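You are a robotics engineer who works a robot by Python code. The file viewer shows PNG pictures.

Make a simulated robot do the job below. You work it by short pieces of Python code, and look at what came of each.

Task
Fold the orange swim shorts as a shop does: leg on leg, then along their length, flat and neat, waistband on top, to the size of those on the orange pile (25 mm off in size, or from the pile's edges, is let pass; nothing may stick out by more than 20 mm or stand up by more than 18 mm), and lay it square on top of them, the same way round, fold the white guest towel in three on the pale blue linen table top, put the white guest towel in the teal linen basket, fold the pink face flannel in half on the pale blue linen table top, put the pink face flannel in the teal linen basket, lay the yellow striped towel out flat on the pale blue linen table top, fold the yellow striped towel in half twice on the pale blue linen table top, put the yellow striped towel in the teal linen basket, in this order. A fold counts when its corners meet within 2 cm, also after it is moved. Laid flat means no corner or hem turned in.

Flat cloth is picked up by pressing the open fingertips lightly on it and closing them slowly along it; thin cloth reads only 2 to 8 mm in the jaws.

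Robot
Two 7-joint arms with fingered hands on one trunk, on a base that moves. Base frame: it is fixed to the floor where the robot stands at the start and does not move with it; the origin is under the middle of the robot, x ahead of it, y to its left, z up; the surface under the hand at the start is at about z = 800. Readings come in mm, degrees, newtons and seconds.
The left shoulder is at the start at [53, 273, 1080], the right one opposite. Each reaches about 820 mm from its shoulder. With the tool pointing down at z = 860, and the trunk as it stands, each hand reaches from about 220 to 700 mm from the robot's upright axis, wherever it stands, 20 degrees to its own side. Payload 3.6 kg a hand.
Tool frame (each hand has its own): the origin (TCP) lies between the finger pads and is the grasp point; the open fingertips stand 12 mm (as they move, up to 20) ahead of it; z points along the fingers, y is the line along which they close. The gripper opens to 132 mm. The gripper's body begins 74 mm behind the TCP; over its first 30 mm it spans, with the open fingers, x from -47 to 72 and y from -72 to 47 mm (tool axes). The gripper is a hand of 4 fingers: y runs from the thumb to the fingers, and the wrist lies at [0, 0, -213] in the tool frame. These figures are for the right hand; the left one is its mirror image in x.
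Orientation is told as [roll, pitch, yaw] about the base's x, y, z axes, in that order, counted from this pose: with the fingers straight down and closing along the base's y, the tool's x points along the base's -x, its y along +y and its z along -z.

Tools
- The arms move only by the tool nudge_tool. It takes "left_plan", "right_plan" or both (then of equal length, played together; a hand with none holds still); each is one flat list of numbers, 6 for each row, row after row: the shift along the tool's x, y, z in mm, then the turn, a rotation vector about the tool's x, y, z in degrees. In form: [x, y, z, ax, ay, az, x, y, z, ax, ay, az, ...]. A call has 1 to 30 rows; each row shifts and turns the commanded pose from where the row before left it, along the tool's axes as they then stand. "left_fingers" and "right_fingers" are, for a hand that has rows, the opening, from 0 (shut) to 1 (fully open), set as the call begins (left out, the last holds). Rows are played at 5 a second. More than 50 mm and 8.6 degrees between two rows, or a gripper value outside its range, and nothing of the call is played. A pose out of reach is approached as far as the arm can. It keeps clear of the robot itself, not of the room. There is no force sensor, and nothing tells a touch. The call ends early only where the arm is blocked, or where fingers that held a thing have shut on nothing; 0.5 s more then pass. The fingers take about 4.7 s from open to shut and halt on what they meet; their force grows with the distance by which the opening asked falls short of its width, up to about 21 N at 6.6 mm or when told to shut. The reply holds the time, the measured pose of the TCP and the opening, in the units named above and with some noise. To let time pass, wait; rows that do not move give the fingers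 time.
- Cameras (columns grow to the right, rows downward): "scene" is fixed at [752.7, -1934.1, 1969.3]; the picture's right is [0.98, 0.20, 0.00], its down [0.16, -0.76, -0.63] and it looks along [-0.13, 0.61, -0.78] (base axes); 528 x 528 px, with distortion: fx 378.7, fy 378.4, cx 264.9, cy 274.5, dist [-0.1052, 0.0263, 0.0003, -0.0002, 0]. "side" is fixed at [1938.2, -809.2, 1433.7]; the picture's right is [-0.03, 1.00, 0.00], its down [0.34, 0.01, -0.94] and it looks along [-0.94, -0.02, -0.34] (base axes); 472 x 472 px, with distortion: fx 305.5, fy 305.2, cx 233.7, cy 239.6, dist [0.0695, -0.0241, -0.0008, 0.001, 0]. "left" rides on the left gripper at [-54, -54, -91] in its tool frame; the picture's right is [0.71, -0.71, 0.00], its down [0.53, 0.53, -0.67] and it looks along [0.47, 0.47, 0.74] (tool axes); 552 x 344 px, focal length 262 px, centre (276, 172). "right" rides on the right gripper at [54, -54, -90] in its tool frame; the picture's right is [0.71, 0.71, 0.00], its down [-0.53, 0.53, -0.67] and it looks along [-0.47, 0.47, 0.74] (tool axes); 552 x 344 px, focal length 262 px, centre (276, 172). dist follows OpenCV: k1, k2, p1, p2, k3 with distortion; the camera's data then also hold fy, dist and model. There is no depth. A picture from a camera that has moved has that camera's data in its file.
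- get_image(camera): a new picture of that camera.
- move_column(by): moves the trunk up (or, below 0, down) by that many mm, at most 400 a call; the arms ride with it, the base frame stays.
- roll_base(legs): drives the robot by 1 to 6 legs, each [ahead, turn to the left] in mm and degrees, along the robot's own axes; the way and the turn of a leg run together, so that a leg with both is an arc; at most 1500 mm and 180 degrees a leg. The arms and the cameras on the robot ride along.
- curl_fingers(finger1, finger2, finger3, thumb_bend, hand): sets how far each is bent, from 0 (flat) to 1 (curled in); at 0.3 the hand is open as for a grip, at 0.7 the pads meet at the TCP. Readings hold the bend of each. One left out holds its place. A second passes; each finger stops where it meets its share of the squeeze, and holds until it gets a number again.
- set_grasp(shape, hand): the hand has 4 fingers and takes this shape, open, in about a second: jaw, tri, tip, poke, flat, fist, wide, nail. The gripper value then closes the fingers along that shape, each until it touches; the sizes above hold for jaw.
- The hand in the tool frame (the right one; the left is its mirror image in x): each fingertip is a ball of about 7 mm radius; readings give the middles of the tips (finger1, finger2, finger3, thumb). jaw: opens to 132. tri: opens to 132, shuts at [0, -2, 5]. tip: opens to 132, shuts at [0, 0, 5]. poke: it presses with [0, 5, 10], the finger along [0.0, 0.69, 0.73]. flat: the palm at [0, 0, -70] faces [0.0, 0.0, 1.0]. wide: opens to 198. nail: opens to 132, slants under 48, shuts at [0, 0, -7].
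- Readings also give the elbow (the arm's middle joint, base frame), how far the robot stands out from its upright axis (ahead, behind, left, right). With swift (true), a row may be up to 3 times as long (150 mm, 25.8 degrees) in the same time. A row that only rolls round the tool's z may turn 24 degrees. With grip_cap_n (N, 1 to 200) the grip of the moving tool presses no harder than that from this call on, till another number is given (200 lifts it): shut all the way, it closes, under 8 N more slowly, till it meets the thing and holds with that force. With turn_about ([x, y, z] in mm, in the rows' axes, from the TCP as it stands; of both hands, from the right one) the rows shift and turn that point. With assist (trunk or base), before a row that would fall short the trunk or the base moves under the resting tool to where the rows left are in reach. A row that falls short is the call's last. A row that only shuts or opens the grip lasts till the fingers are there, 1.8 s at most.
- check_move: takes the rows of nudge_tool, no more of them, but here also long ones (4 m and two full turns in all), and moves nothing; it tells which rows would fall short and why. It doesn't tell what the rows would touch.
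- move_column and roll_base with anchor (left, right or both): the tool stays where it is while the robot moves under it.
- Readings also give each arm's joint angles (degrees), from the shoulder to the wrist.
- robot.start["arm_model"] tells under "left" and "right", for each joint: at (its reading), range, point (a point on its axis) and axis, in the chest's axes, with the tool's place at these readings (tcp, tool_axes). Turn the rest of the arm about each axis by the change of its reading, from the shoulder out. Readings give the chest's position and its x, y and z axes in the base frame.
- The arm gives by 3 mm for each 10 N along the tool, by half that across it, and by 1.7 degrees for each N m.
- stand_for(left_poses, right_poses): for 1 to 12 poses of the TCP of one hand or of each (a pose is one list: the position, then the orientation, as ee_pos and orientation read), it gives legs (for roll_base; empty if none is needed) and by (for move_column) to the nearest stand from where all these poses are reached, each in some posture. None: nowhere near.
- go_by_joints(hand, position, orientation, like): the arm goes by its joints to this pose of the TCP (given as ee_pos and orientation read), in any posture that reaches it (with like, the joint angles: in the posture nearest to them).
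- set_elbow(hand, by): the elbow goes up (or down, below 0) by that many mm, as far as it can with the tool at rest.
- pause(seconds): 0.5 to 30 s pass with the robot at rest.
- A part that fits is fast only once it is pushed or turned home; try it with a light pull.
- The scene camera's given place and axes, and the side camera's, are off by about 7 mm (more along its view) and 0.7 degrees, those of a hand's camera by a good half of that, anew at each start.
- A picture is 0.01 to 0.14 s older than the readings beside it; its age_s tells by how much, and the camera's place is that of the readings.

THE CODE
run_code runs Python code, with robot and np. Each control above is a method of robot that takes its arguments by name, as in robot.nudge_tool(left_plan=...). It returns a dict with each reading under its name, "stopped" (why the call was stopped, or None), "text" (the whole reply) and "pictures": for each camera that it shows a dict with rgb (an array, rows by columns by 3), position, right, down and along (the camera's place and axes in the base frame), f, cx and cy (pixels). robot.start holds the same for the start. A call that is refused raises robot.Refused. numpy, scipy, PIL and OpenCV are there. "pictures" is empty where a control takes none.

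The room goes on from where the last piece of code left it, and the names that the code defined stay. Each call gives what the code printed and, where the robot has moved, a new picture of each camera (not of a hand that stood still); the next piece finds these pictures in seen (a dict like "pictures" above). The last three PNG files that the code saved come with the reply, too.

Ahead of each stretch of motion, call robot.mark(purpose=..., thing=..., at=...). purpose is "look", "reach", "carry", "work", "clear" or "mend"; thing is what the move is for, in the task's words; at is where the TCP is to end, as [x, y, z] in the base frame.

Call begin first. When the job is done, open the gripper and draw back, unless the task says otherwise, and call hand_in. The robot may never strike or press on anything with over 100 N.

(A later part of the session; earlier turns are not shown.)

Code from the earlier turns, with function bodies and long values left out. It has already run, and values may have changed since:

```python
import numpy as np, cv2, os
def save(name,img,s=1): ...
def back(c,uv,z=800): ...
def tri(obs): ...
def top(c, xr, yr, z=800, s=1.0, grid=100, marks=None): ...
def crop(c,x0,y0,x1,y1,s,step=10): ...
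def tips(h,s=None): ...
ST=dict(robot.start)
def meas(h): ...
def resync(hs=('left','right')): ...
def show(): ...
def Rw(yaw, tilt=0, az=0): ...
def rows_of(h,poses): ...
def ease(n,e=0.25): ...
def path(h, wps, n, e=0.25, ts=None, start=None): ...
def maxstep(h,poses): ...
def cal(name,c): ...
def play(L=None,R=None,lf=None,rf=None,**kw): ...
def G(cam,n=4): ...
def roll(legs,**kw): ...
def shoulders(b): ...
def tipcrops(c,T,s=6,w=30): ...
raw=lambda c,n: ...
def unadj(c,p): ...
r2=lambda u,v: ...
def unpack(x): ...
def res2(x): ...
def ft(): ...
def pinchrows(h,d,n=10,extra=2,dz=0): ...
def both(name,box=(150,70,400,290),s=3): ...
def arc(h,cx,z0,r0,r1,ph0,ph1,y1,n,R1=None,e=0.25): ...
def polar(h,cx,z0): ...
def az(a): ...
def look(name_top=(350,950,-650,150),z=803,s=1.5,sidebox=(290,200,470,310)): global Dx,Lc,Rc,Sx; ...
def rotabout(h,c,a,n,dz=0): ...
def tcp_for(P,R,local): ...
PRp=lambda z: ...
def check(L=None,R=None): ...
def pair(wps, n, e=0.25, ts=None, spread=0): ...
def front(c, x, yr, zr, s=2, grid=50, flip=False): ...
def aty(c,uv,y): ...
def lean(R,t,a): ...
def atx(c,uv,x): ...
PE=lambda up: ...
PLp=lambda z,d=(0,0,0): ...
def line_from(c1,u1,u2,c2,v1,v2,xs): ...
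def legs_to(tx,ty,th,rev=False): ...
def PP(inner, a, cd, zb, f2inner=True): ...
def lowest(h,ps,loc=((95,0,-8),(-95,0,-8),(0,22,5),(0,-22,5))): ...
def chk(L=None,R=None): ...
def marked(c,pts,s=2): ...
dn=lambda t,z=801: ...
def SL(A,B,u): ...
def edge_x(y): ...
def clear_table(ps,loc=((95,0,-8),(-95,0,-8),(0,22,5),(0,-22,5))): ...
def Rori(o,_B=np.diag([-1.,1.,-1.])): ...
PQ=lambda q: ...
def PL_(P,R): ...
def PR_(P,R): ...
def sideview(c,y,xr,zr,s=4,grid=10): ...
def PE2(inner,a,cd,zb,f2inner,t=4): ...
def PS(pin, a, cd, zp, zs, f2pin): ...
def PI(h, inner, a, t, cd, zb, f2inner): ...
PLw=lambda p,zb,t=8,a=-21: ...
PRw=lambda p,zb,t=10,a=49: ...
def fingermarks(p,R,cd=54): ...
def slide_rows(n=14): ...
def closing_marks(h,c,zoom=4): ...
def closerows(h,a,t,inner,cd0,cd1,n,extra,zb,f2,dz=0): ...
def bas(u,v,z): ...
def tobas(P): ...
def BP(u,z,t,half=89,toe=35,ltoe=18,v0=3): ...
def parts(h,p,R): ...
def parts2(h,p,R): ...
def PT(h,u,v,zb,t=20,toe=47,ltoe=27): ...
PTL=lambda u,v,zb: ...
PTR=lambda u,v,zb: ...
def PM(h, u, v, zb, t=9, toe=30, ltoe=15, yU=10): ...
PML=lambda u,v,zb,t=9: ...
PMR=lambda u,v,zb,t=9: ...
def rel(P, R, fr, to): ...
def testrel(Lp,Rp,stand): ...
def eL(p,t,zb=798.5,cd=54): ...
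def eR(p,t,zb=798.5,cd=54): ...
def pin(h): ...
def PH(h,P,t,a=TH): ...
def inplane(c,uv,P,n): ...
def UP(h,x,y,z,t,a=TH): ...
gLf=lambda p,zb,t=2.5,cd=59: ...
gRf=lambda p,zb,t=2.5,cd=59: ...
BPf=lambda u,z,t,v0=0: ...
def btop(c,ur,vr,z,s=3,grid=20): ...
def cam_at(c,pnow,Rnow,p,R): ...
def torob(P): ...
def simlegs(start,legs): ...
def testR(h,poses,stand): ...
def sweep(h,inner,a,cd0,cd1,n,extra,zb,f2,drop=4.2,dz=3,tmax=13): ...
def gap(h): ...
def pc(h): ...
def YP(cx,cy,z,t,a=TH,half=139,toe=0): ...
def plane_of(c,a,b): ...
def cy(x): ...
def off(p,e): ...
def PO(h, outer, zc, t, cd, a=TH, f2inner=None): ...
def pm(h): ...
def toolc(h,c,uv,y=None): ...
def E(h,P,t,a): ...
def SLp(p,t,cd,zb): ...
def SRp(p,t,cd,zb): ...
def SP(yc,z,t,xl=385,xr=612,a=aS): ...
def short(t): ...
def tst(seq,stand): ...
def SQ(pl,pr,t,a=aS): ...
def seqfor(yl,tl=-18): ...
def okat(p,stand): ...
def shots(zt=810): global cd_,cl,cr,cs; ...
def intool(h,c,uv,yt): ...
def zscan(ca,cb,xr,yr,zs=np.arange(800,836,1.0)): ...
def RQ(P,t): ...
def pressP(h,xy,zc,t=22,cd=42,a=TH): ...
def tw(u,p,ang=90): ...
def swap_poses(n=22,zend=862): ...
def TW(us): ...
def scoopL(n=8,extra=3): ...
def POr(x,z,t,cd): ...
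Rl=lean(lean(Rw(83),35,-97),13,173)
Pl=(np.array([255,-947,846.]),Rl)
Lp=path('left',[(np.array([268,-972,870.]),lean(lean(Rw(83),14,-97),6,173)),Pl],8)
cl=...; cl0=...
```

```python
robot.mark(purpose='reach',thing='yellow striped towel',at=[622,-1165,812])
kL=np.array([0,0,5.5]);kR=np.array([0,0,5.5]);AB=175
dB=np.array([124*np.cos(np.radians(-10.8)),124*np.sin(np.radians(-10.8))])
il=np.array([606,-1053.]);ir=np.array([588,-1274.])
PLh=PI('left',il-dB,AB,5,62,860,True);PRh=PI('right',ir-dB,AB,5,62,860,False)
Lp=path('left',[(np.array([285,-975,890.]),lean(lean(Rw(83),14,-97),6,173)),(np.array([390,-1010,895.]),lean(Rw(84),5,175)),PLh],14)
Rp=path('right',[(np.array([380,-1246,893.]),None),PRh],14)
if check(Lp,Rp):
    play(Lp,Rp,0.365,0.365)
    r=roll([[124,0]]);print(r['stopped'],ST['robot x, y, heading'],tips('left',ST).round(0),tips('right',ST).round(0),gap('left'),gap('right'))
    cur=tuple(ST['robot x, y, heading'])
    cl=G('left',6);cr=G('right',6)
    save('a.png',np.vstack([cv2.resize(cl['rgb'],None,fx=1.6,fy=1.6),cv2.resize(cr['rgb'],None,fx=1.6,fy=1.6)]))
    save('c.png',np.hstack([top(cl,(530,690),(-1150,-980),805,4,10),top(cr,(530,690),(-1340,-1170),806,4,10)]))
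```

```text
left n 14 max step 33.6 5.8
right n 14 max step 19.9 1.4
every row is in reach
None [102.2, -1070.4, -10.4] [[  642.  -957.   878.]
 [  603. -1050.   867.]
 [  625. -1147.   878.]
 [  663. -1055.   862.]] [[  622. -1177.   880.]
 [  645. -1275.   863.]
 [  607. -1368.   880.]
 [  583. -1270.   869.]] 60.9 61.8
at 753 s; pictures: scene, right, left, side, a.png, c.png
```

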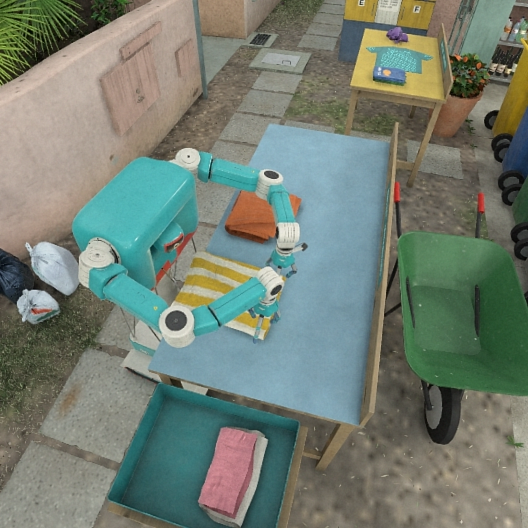

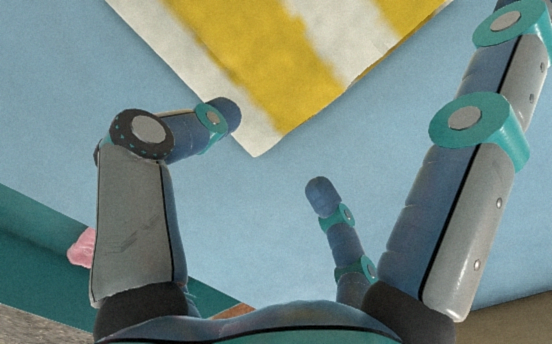

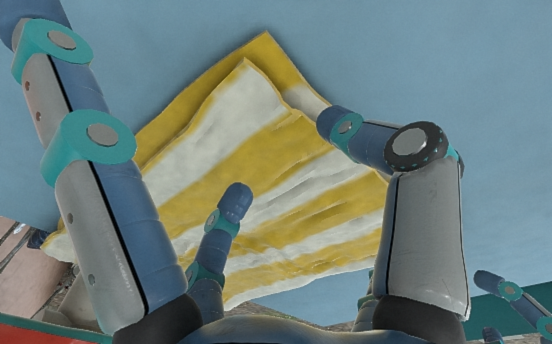

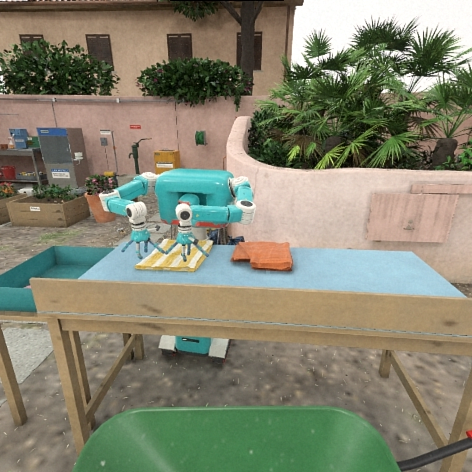

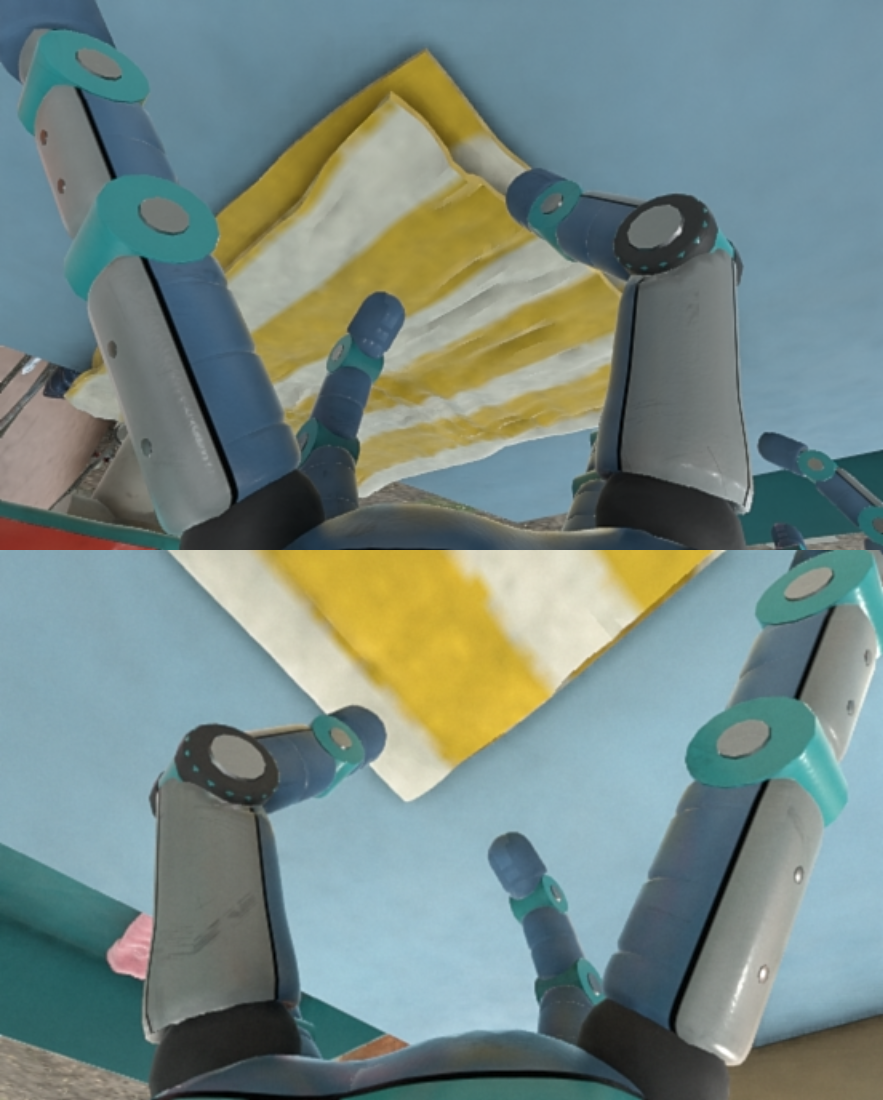

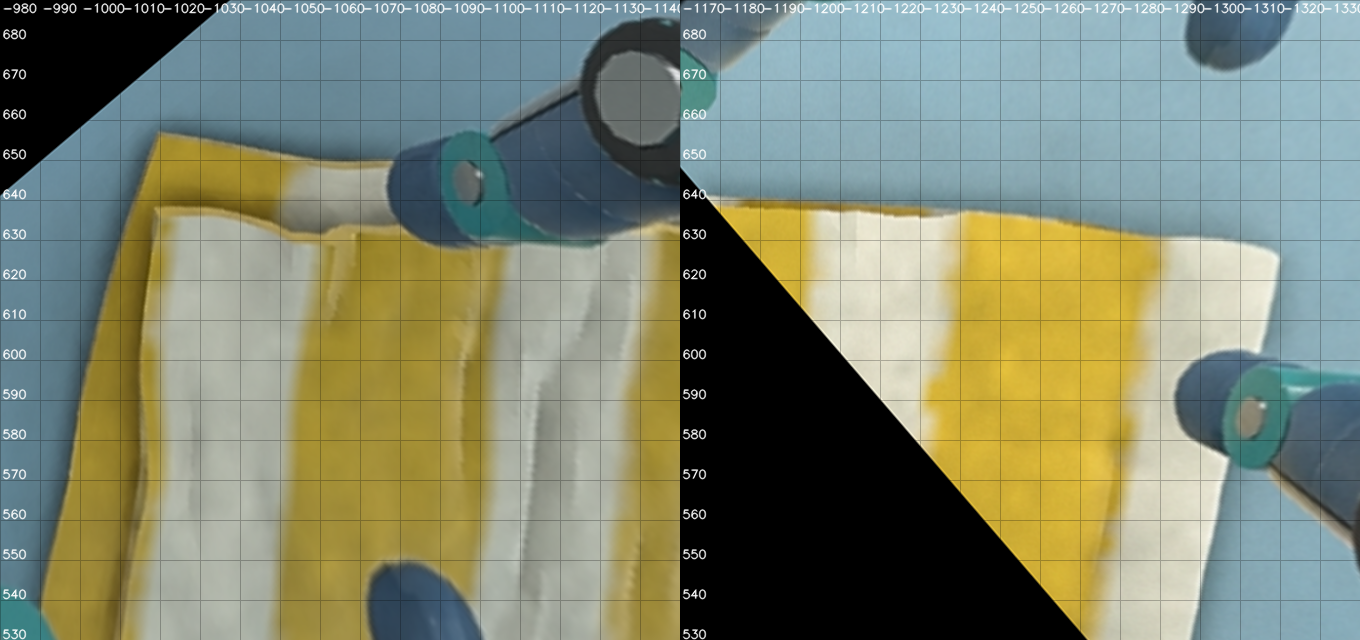

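```python
il=np.array([603,-1048.]);ir=np.array([594,-1272.])
PL0=PI('left',il,AB,6.6,61,804.6,True);PR0=PI('right',ir,AB,6.6,62,804.4,False)
Lp=path('left',[PI('left',il,AB,6.6,61,822,True),PL0],8,e=0.4);Rp=path('right',[PI('right',ir,AB,6.6,62,822,False),PR0],8,e=0.4)
Ls_=sweep('left',il,AB,61,19,7,3,804.6,True,drop=7,dz=2,tmax=18);Rs_=sweep('right',ir,AB,62,19,7,3,804.4,False,drop=7,dz=2,tmax=18)
if check(Lp+Ls_,Rp+Rs_):
    play(Lp,Rp);print(tips('left',ST).round(1),tips('right',ST).round(1),ST['left_fingertips'],ST['right_fingertips'])
    cl0=cl;cr0=cr;cl=G('left',6);cr=G('right',6)
    save('a.png',np.hstack([crop(cl,150,20,420,260,3),crop(cr,150,20,420,260,3)]))
```

```text
left n 18 max step 9.1 3.2
right n 18 max step 9.8 3.2
every row is in reach
[[  644.7  -955.9   822.7]
 [  605.3 -1049.    812.4]
 [  628.3 -1147.5   822.8]
 [  665.5 -1054.4   805.2]] [[  635.7 -1178.3   823.6]
 [  655.3 -1277.9   804.7]
 [  620.  -1370.7   821.5]
 [  596.  -1272.4   811.6]] [[-96.4, 0.1, -8.6], [-0.1, 29.8, 5.0], [95.9, -0.5, -9.1], [-0.1, -31.1, 5.4]] [[97.0, -0.3, -9.9], [-0.8, 29.3, 5.0], [-96.1, -0.1, -9.1], [-0.2, -30.6, 5.1]]
at 755 s; pictures: scene, right, left, side, a.png
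```

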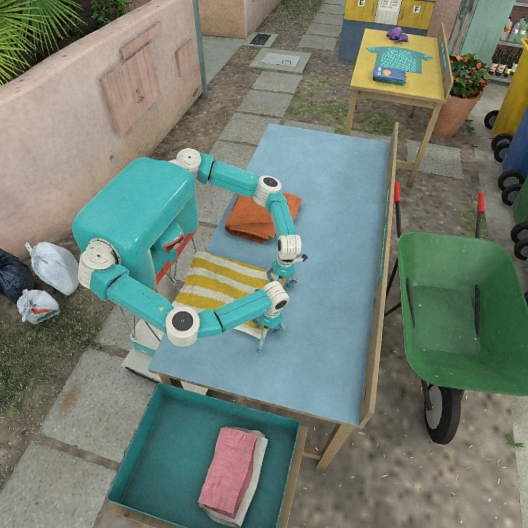

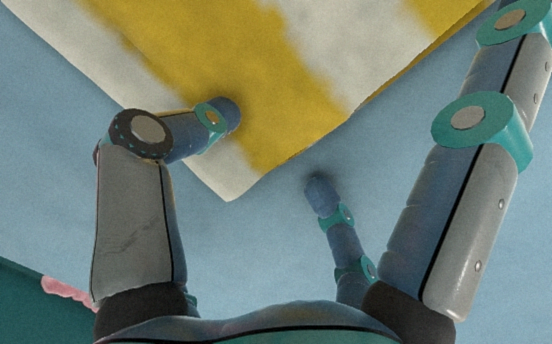

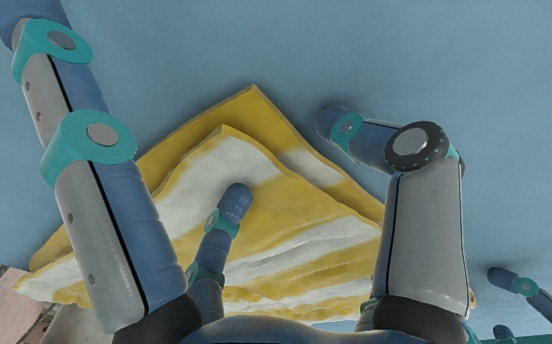

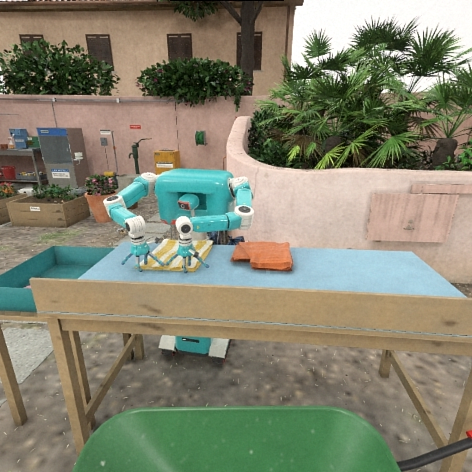

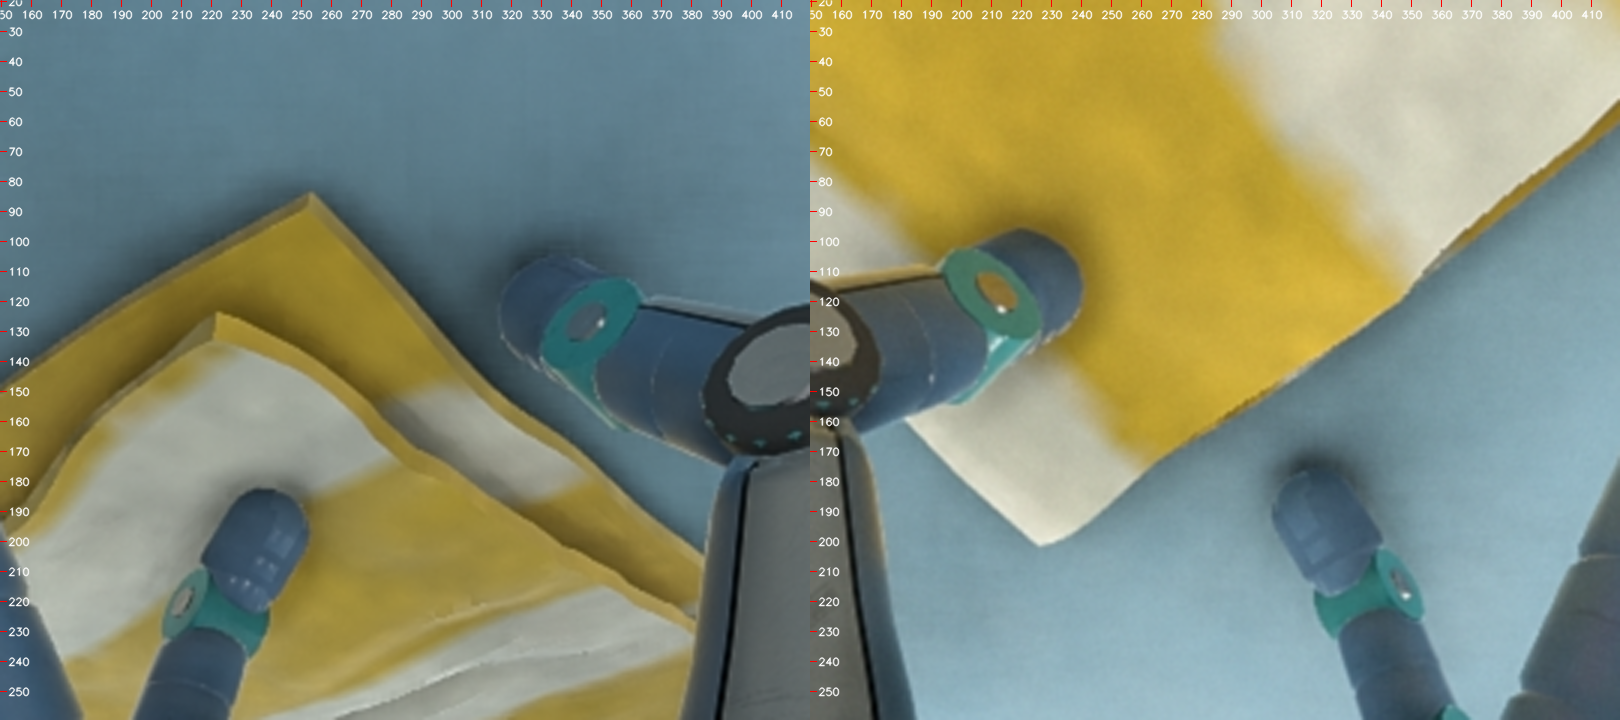

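```python
Ls_=sweep('left',il,AB,61,19,7,3,803.4,True,drop=6.2,dz=3,tmax=18);Rs_=sweep('right',ir,AB,62,19,7,3,803.4,False,drop=6.2,dz=3,tmax=18)
play(Ls_,Rs_,0,0);print(tips('left',ST).round(1),tips('right',ST).round(1),gap('left'),gap('right'),ST['left_fingertips'],ST['right_fingertips'])
cl=G('left',6);cr=G('right',6);cd_=G('side',12)
save('a.png',np.hstack([crop(cl,150,20,420,280,3),crop(cr,150,20,420,280,3)]))
save('c.png',crop(cd_,124,245,214,276,14,5))
```

```text
[[  624.5  -958.8   819.8]
 [  603.6 -1049.1   811.7]
 [  608.2 -1142.3   820.5]
 [  619.6 -1050.7   806.7]] [[  615.4 -1181.5   820.5]
 [  615.1 -1274.8   804.3]
 [  600.7 -1367.4   821.7]
 [  599.2 -1274.    809.8]] 16.8 16.8 [[-91.8, -0.1, -4.6], [0.0, 9.7, 7.0], [92.4, 0.5, -5.5], [0.2, -7.1, 6.7]] [[93.5, 0.0, -6.6], [0.5, 12.0, 6.4], [-93.0, 0.1, -7.9], [0.0, -4.8, 6.2]]
at 758 s; pictures: scene, right, left, side, a.png, c.png
```

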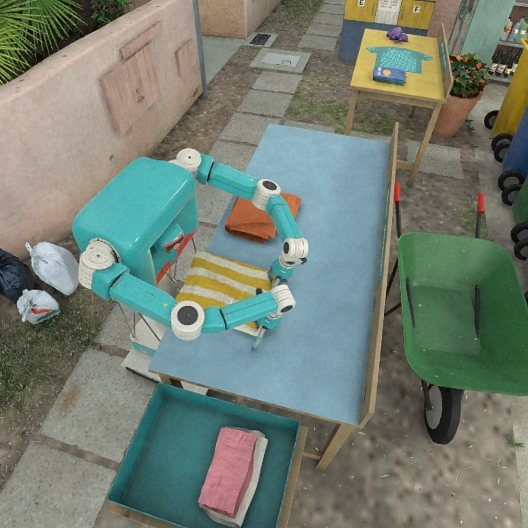

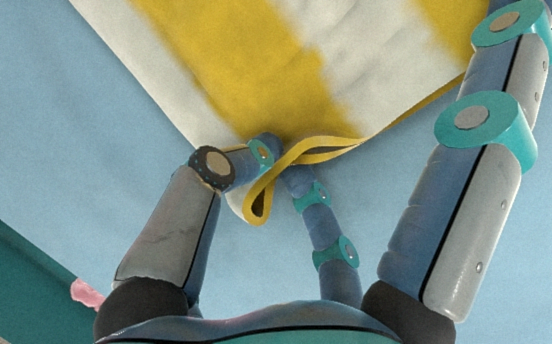

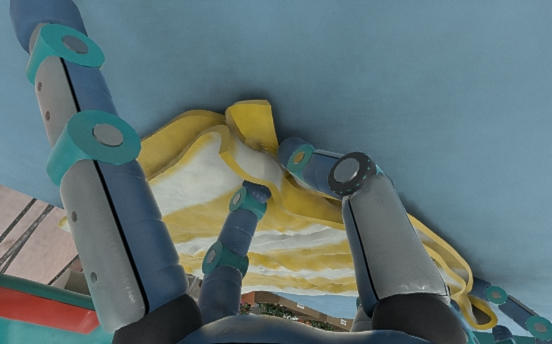

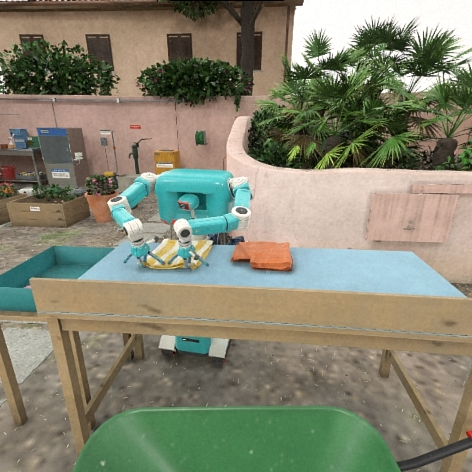

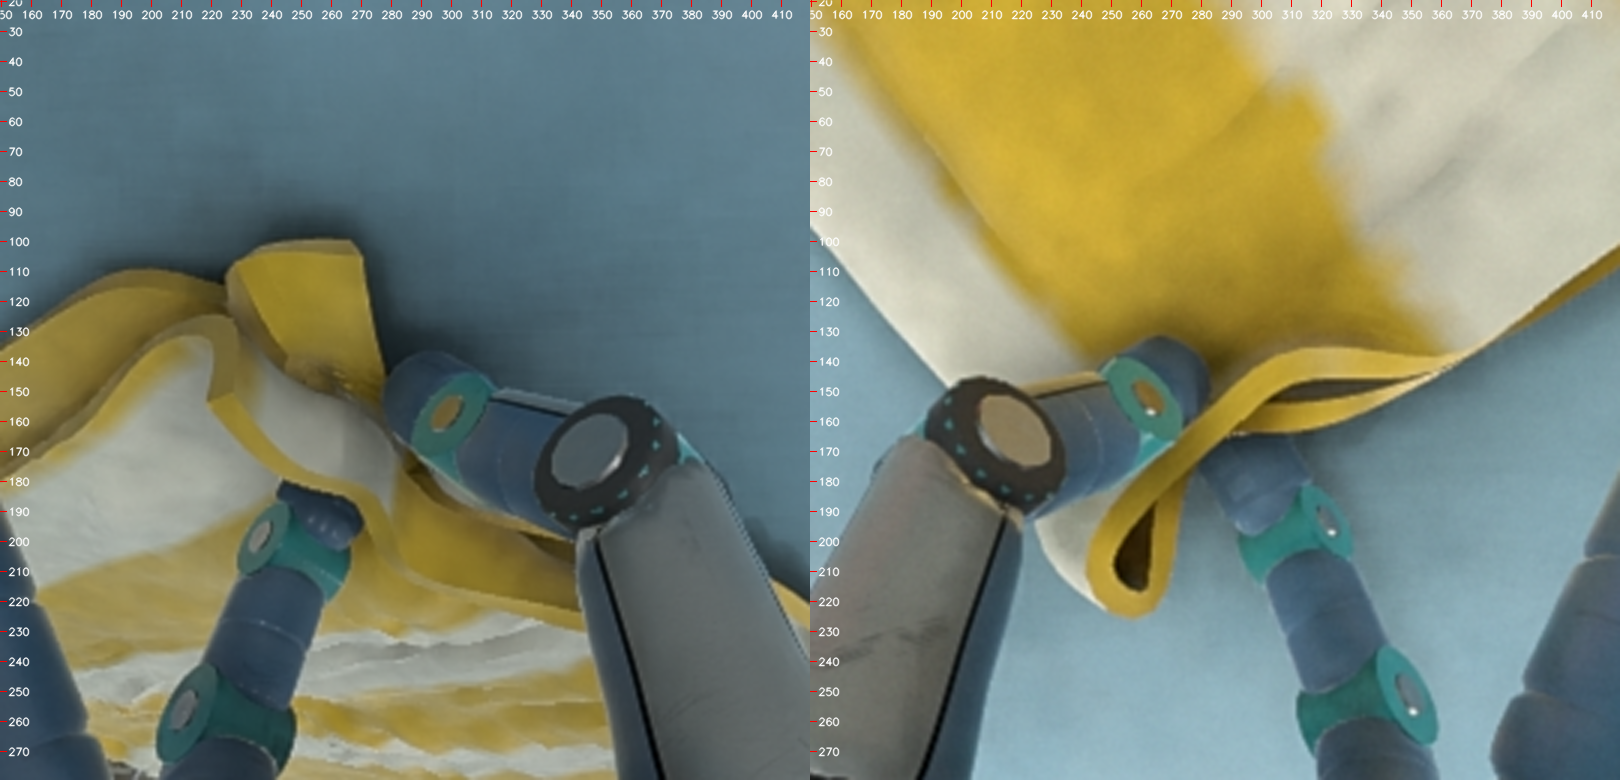

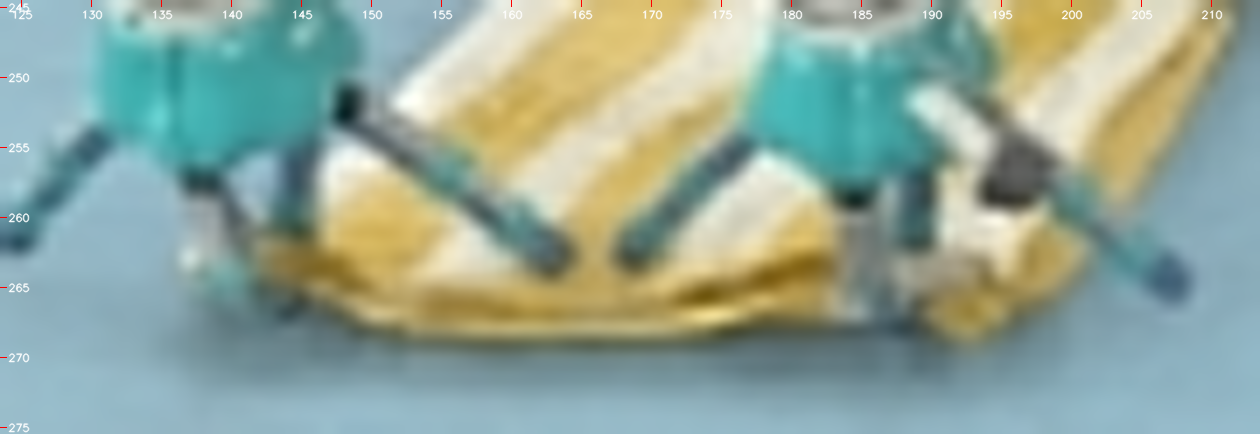

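```python
F=np.array(ST['left_fingertips']);kL=(F[1]+F[3])/2;F=np.array(ST['right_fingertips']);kR=(F[1]+F[3])/2
robot.mark(purpose='work',thing='yellow striped towel',at=[305,-1122,830])
pl=pc('left');pr=pc('right');print(pl,pr,kL,kR)
aF=-6
Lp=path('left',[PH('left',pl+[0,0,16],-17,-5),PH('left',[598,-1045,865],-13,aF)],7)
Rp=path('right',[PH('right',pr+[0,0,16],-17,-5),PH('right',[590,-1274,865],-13,aF)],7)
if check(Lp,Rp):
    play(Lp,Rp);print(pm('left'),pm('right'),gap('left'),gap('right'))
    cl=G('left',6);cr=G('right',6);cd_=G('side',12)
    save('a.png',np.hstack([crop(cl,150,20,420,280,3),crop(cr,150,20,420,280,3)]))
    save('c.png',crop(cd_,124,238,214,276,14,5))
```

```text
[  610.19 -1048.73   809.11] [  606.03 -1272.8    808.12] [0.1  1.3  6.85] [0.25 3.6  6.3 ]
left n 7 max step 10.0 0.9
right n 7 max step 10.4 0.9
every row is in reach
[  599.89 -1047.01   863.62] [  591.77 -1275.54   863.04] 17.3 16.8
at 760 s; pictures: scene, right, left, side, a.png, c.png
```

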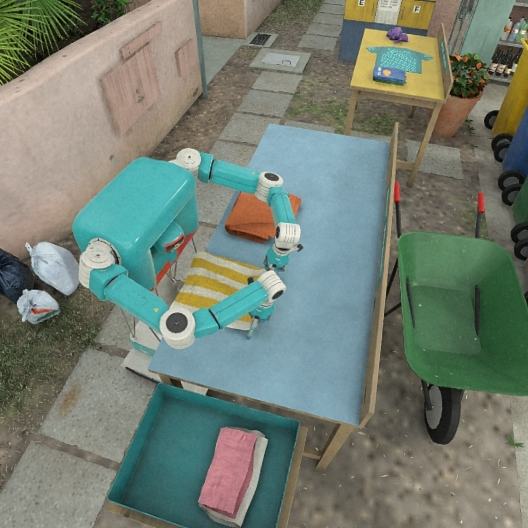

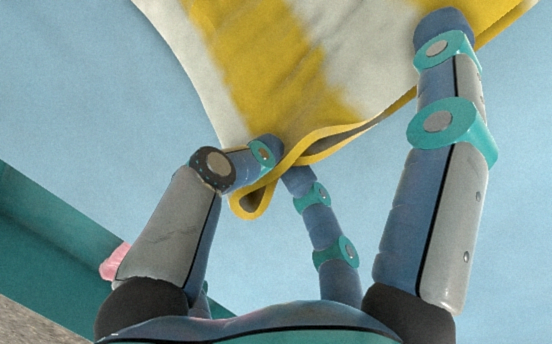

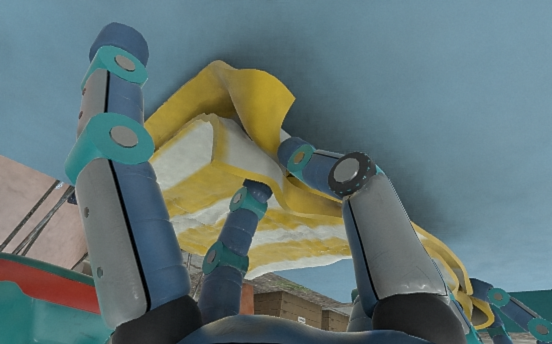

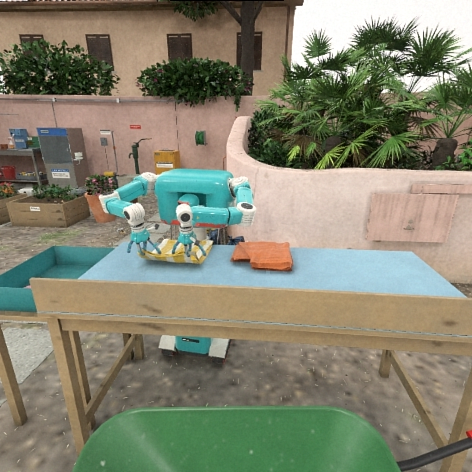

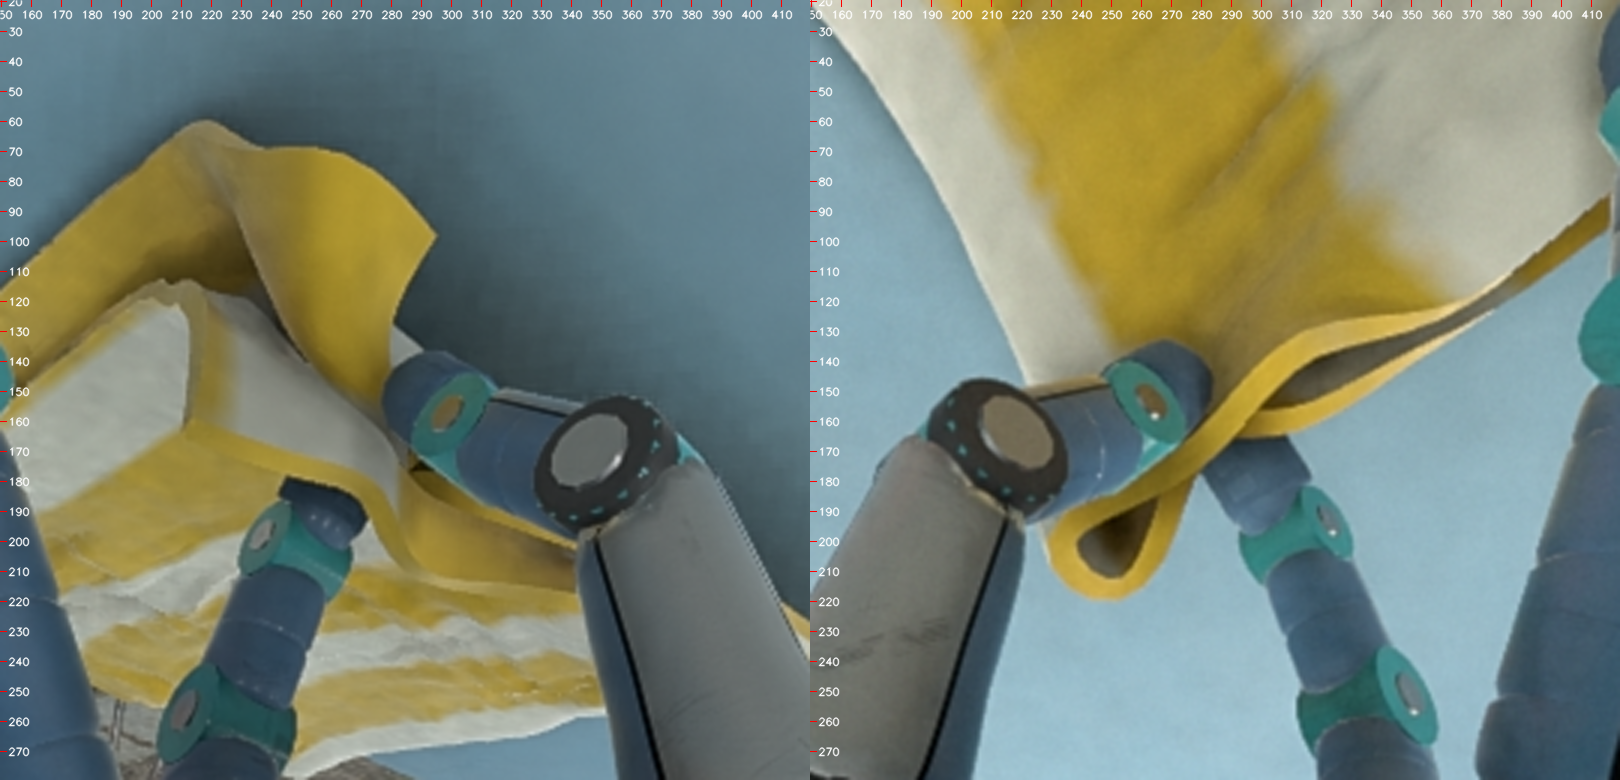

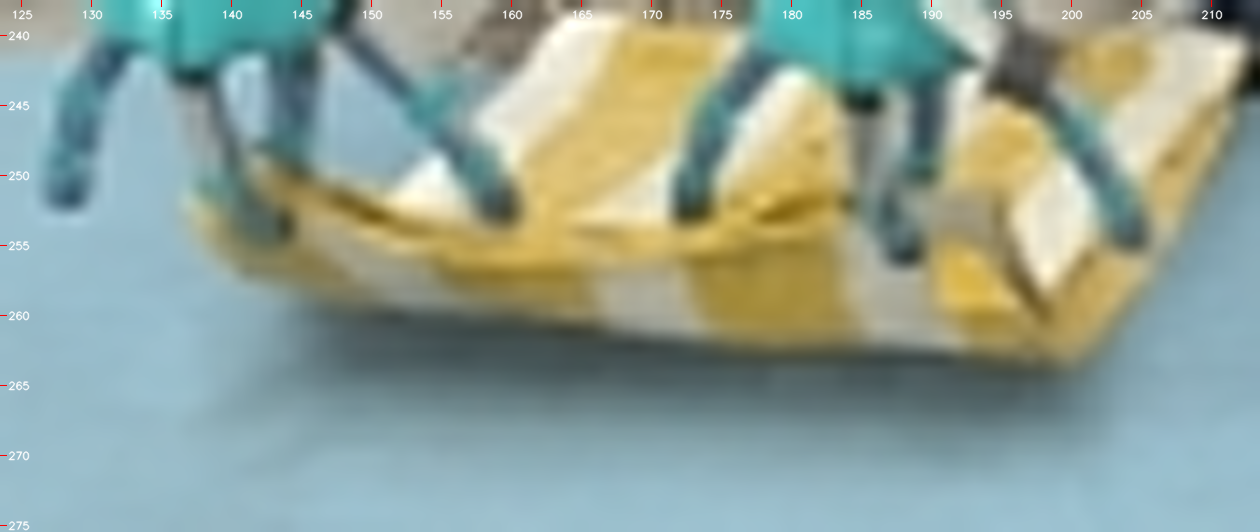

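```python
Lp=path('left',[PH('left',[578,-1038,893],-8,aF),PH('left',[552,-1029,908],-2,aF)],7)
Rp=path('right',[PH('right',[568,-1268,896],-8,aF),PH('right',[537,-1259,912],-2,aF)],7)
if check(Lp,Rp):
    play(Lp,Rp);print(gap('left'),gap('right'))
    if gap('left')>15:
        r=roll([[-132,0]]);print(r['stopped'],ST['robot x, y, heading'],pm('left'),pm('right'),gap('left'),gap('right'))
    cur=tuple(ST['robot x, y, heading'])
    cl=G('left',6);cr=G('right',6);cd_=G('side',12);cs=G('scene',8)
    save('a.png',np.vstack([cv2.resize(cl['rgb'],None,fx=1.8,fy=1.8),cv2.resize(cr['rgb'],None,fx=1.8,fy=1.8)]))
    save('c.png',np.hstack([crop(cd_,140,220,225,270,12,5),crop(cs,160,235,270,335,6)]))
```

```text
left n 7 max step 11.5 2.1
right n 7 max step 12.9 2.0
every row is in reach
17.1 16.5
None [-24.8, -1048.7, -10.4] [  418.15 -1006.45   908.3 ] [  405.09 -1236.45   910.98] 17.1 16.5
at 764 s; pictures: scene, right, left, side, a.png, c.png
```

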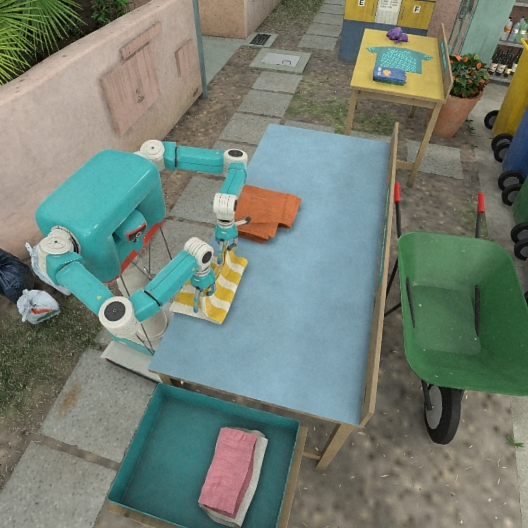

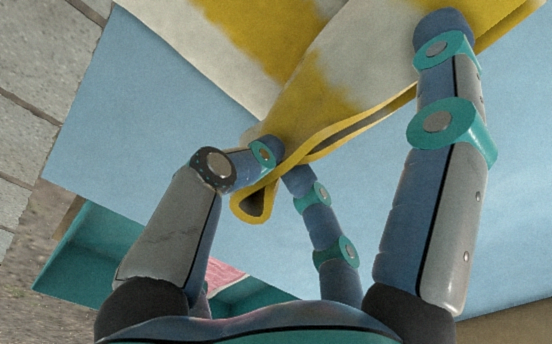

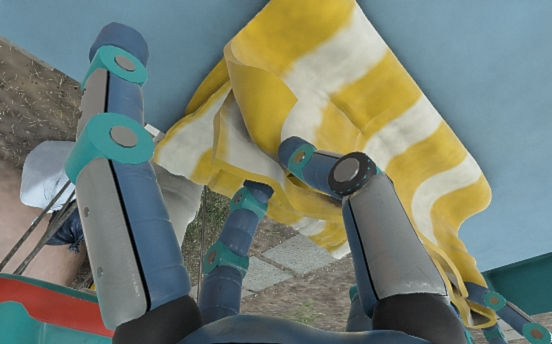

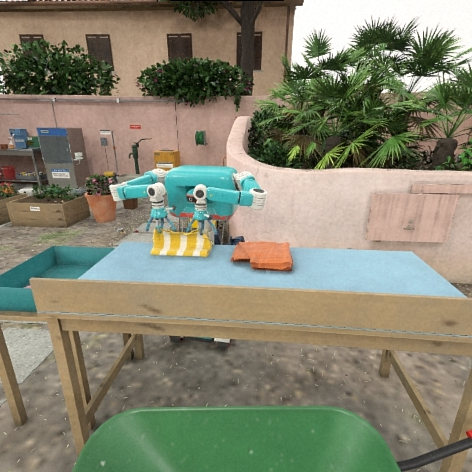

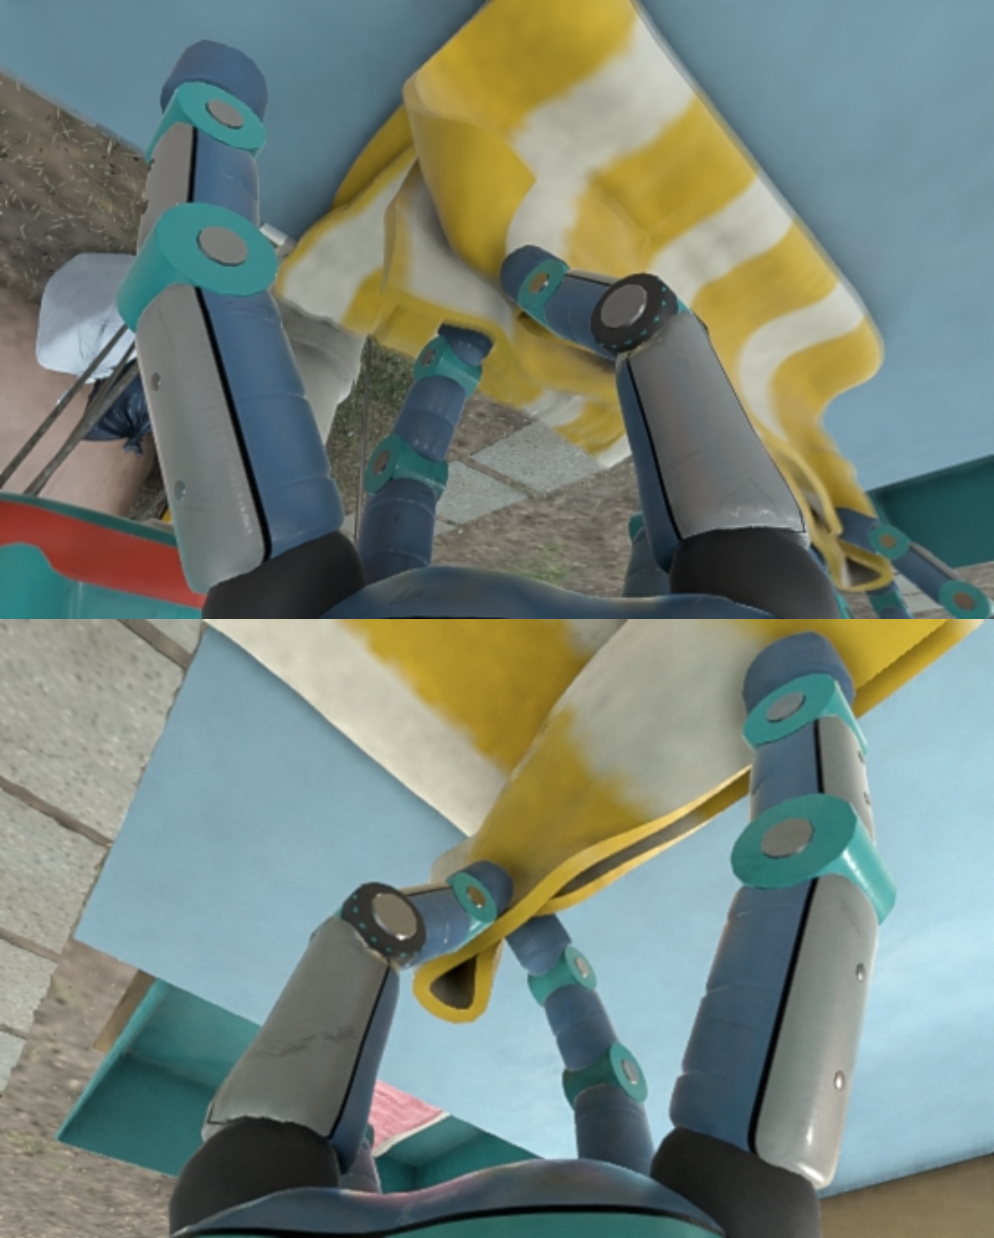

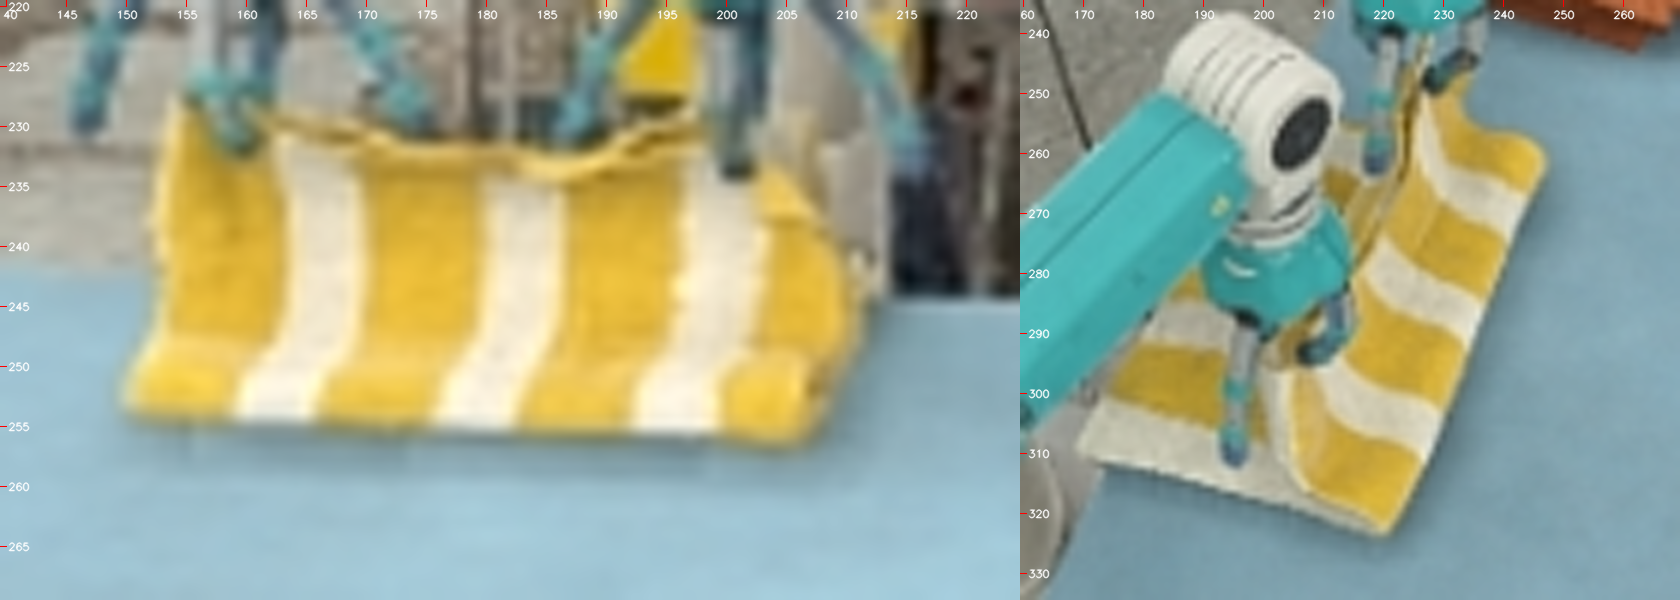

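```python
Lp=path('left',[PH('left',[368,-1002,893],6,aF),PH('left',[328,-999,862],12,aF)],9)
Rp=path('right',[PH('right',[353,-1233,895],6,aF),PH('right',[315,-1230,862],12,aF)],9)
def shots2():
    global cs,cd_,cl,cr
    cs=G('scene',8);cd_=G('side',8);cl=G('left',6);cr=G('right',6)
    save('a.png',np.hstack([crop(cl,130,0,420,280,3),crop(cr,150,0,440,280,3)]))
    save('b.png',np.hstack([top(cl,(240,400),(-1100,-930),808,4,10),top(cr,(240,400),(-1310,-1140),808,4,10)]))
    save('c.png',np.hstack([crop(cd_,140,220,225,270,12,5),crop(cs,160,235,270,335,6)]))
if check(Lp,Rp):
    play(Lp,Rp);print(pm('left'),pm('right'),gap('left'),gap('right'))
    shots2()
```

```text
left n 9 max step 13.6 2.0
right n 9 max step 13.9 2.0
every row is in reach
[ 329.9  -999.96  861.13] [  317.23 -1228.6    862.58] 15.7 16.5
at 766 s; pictures: scene, right, left, side, a.png, b.png, c.png
```

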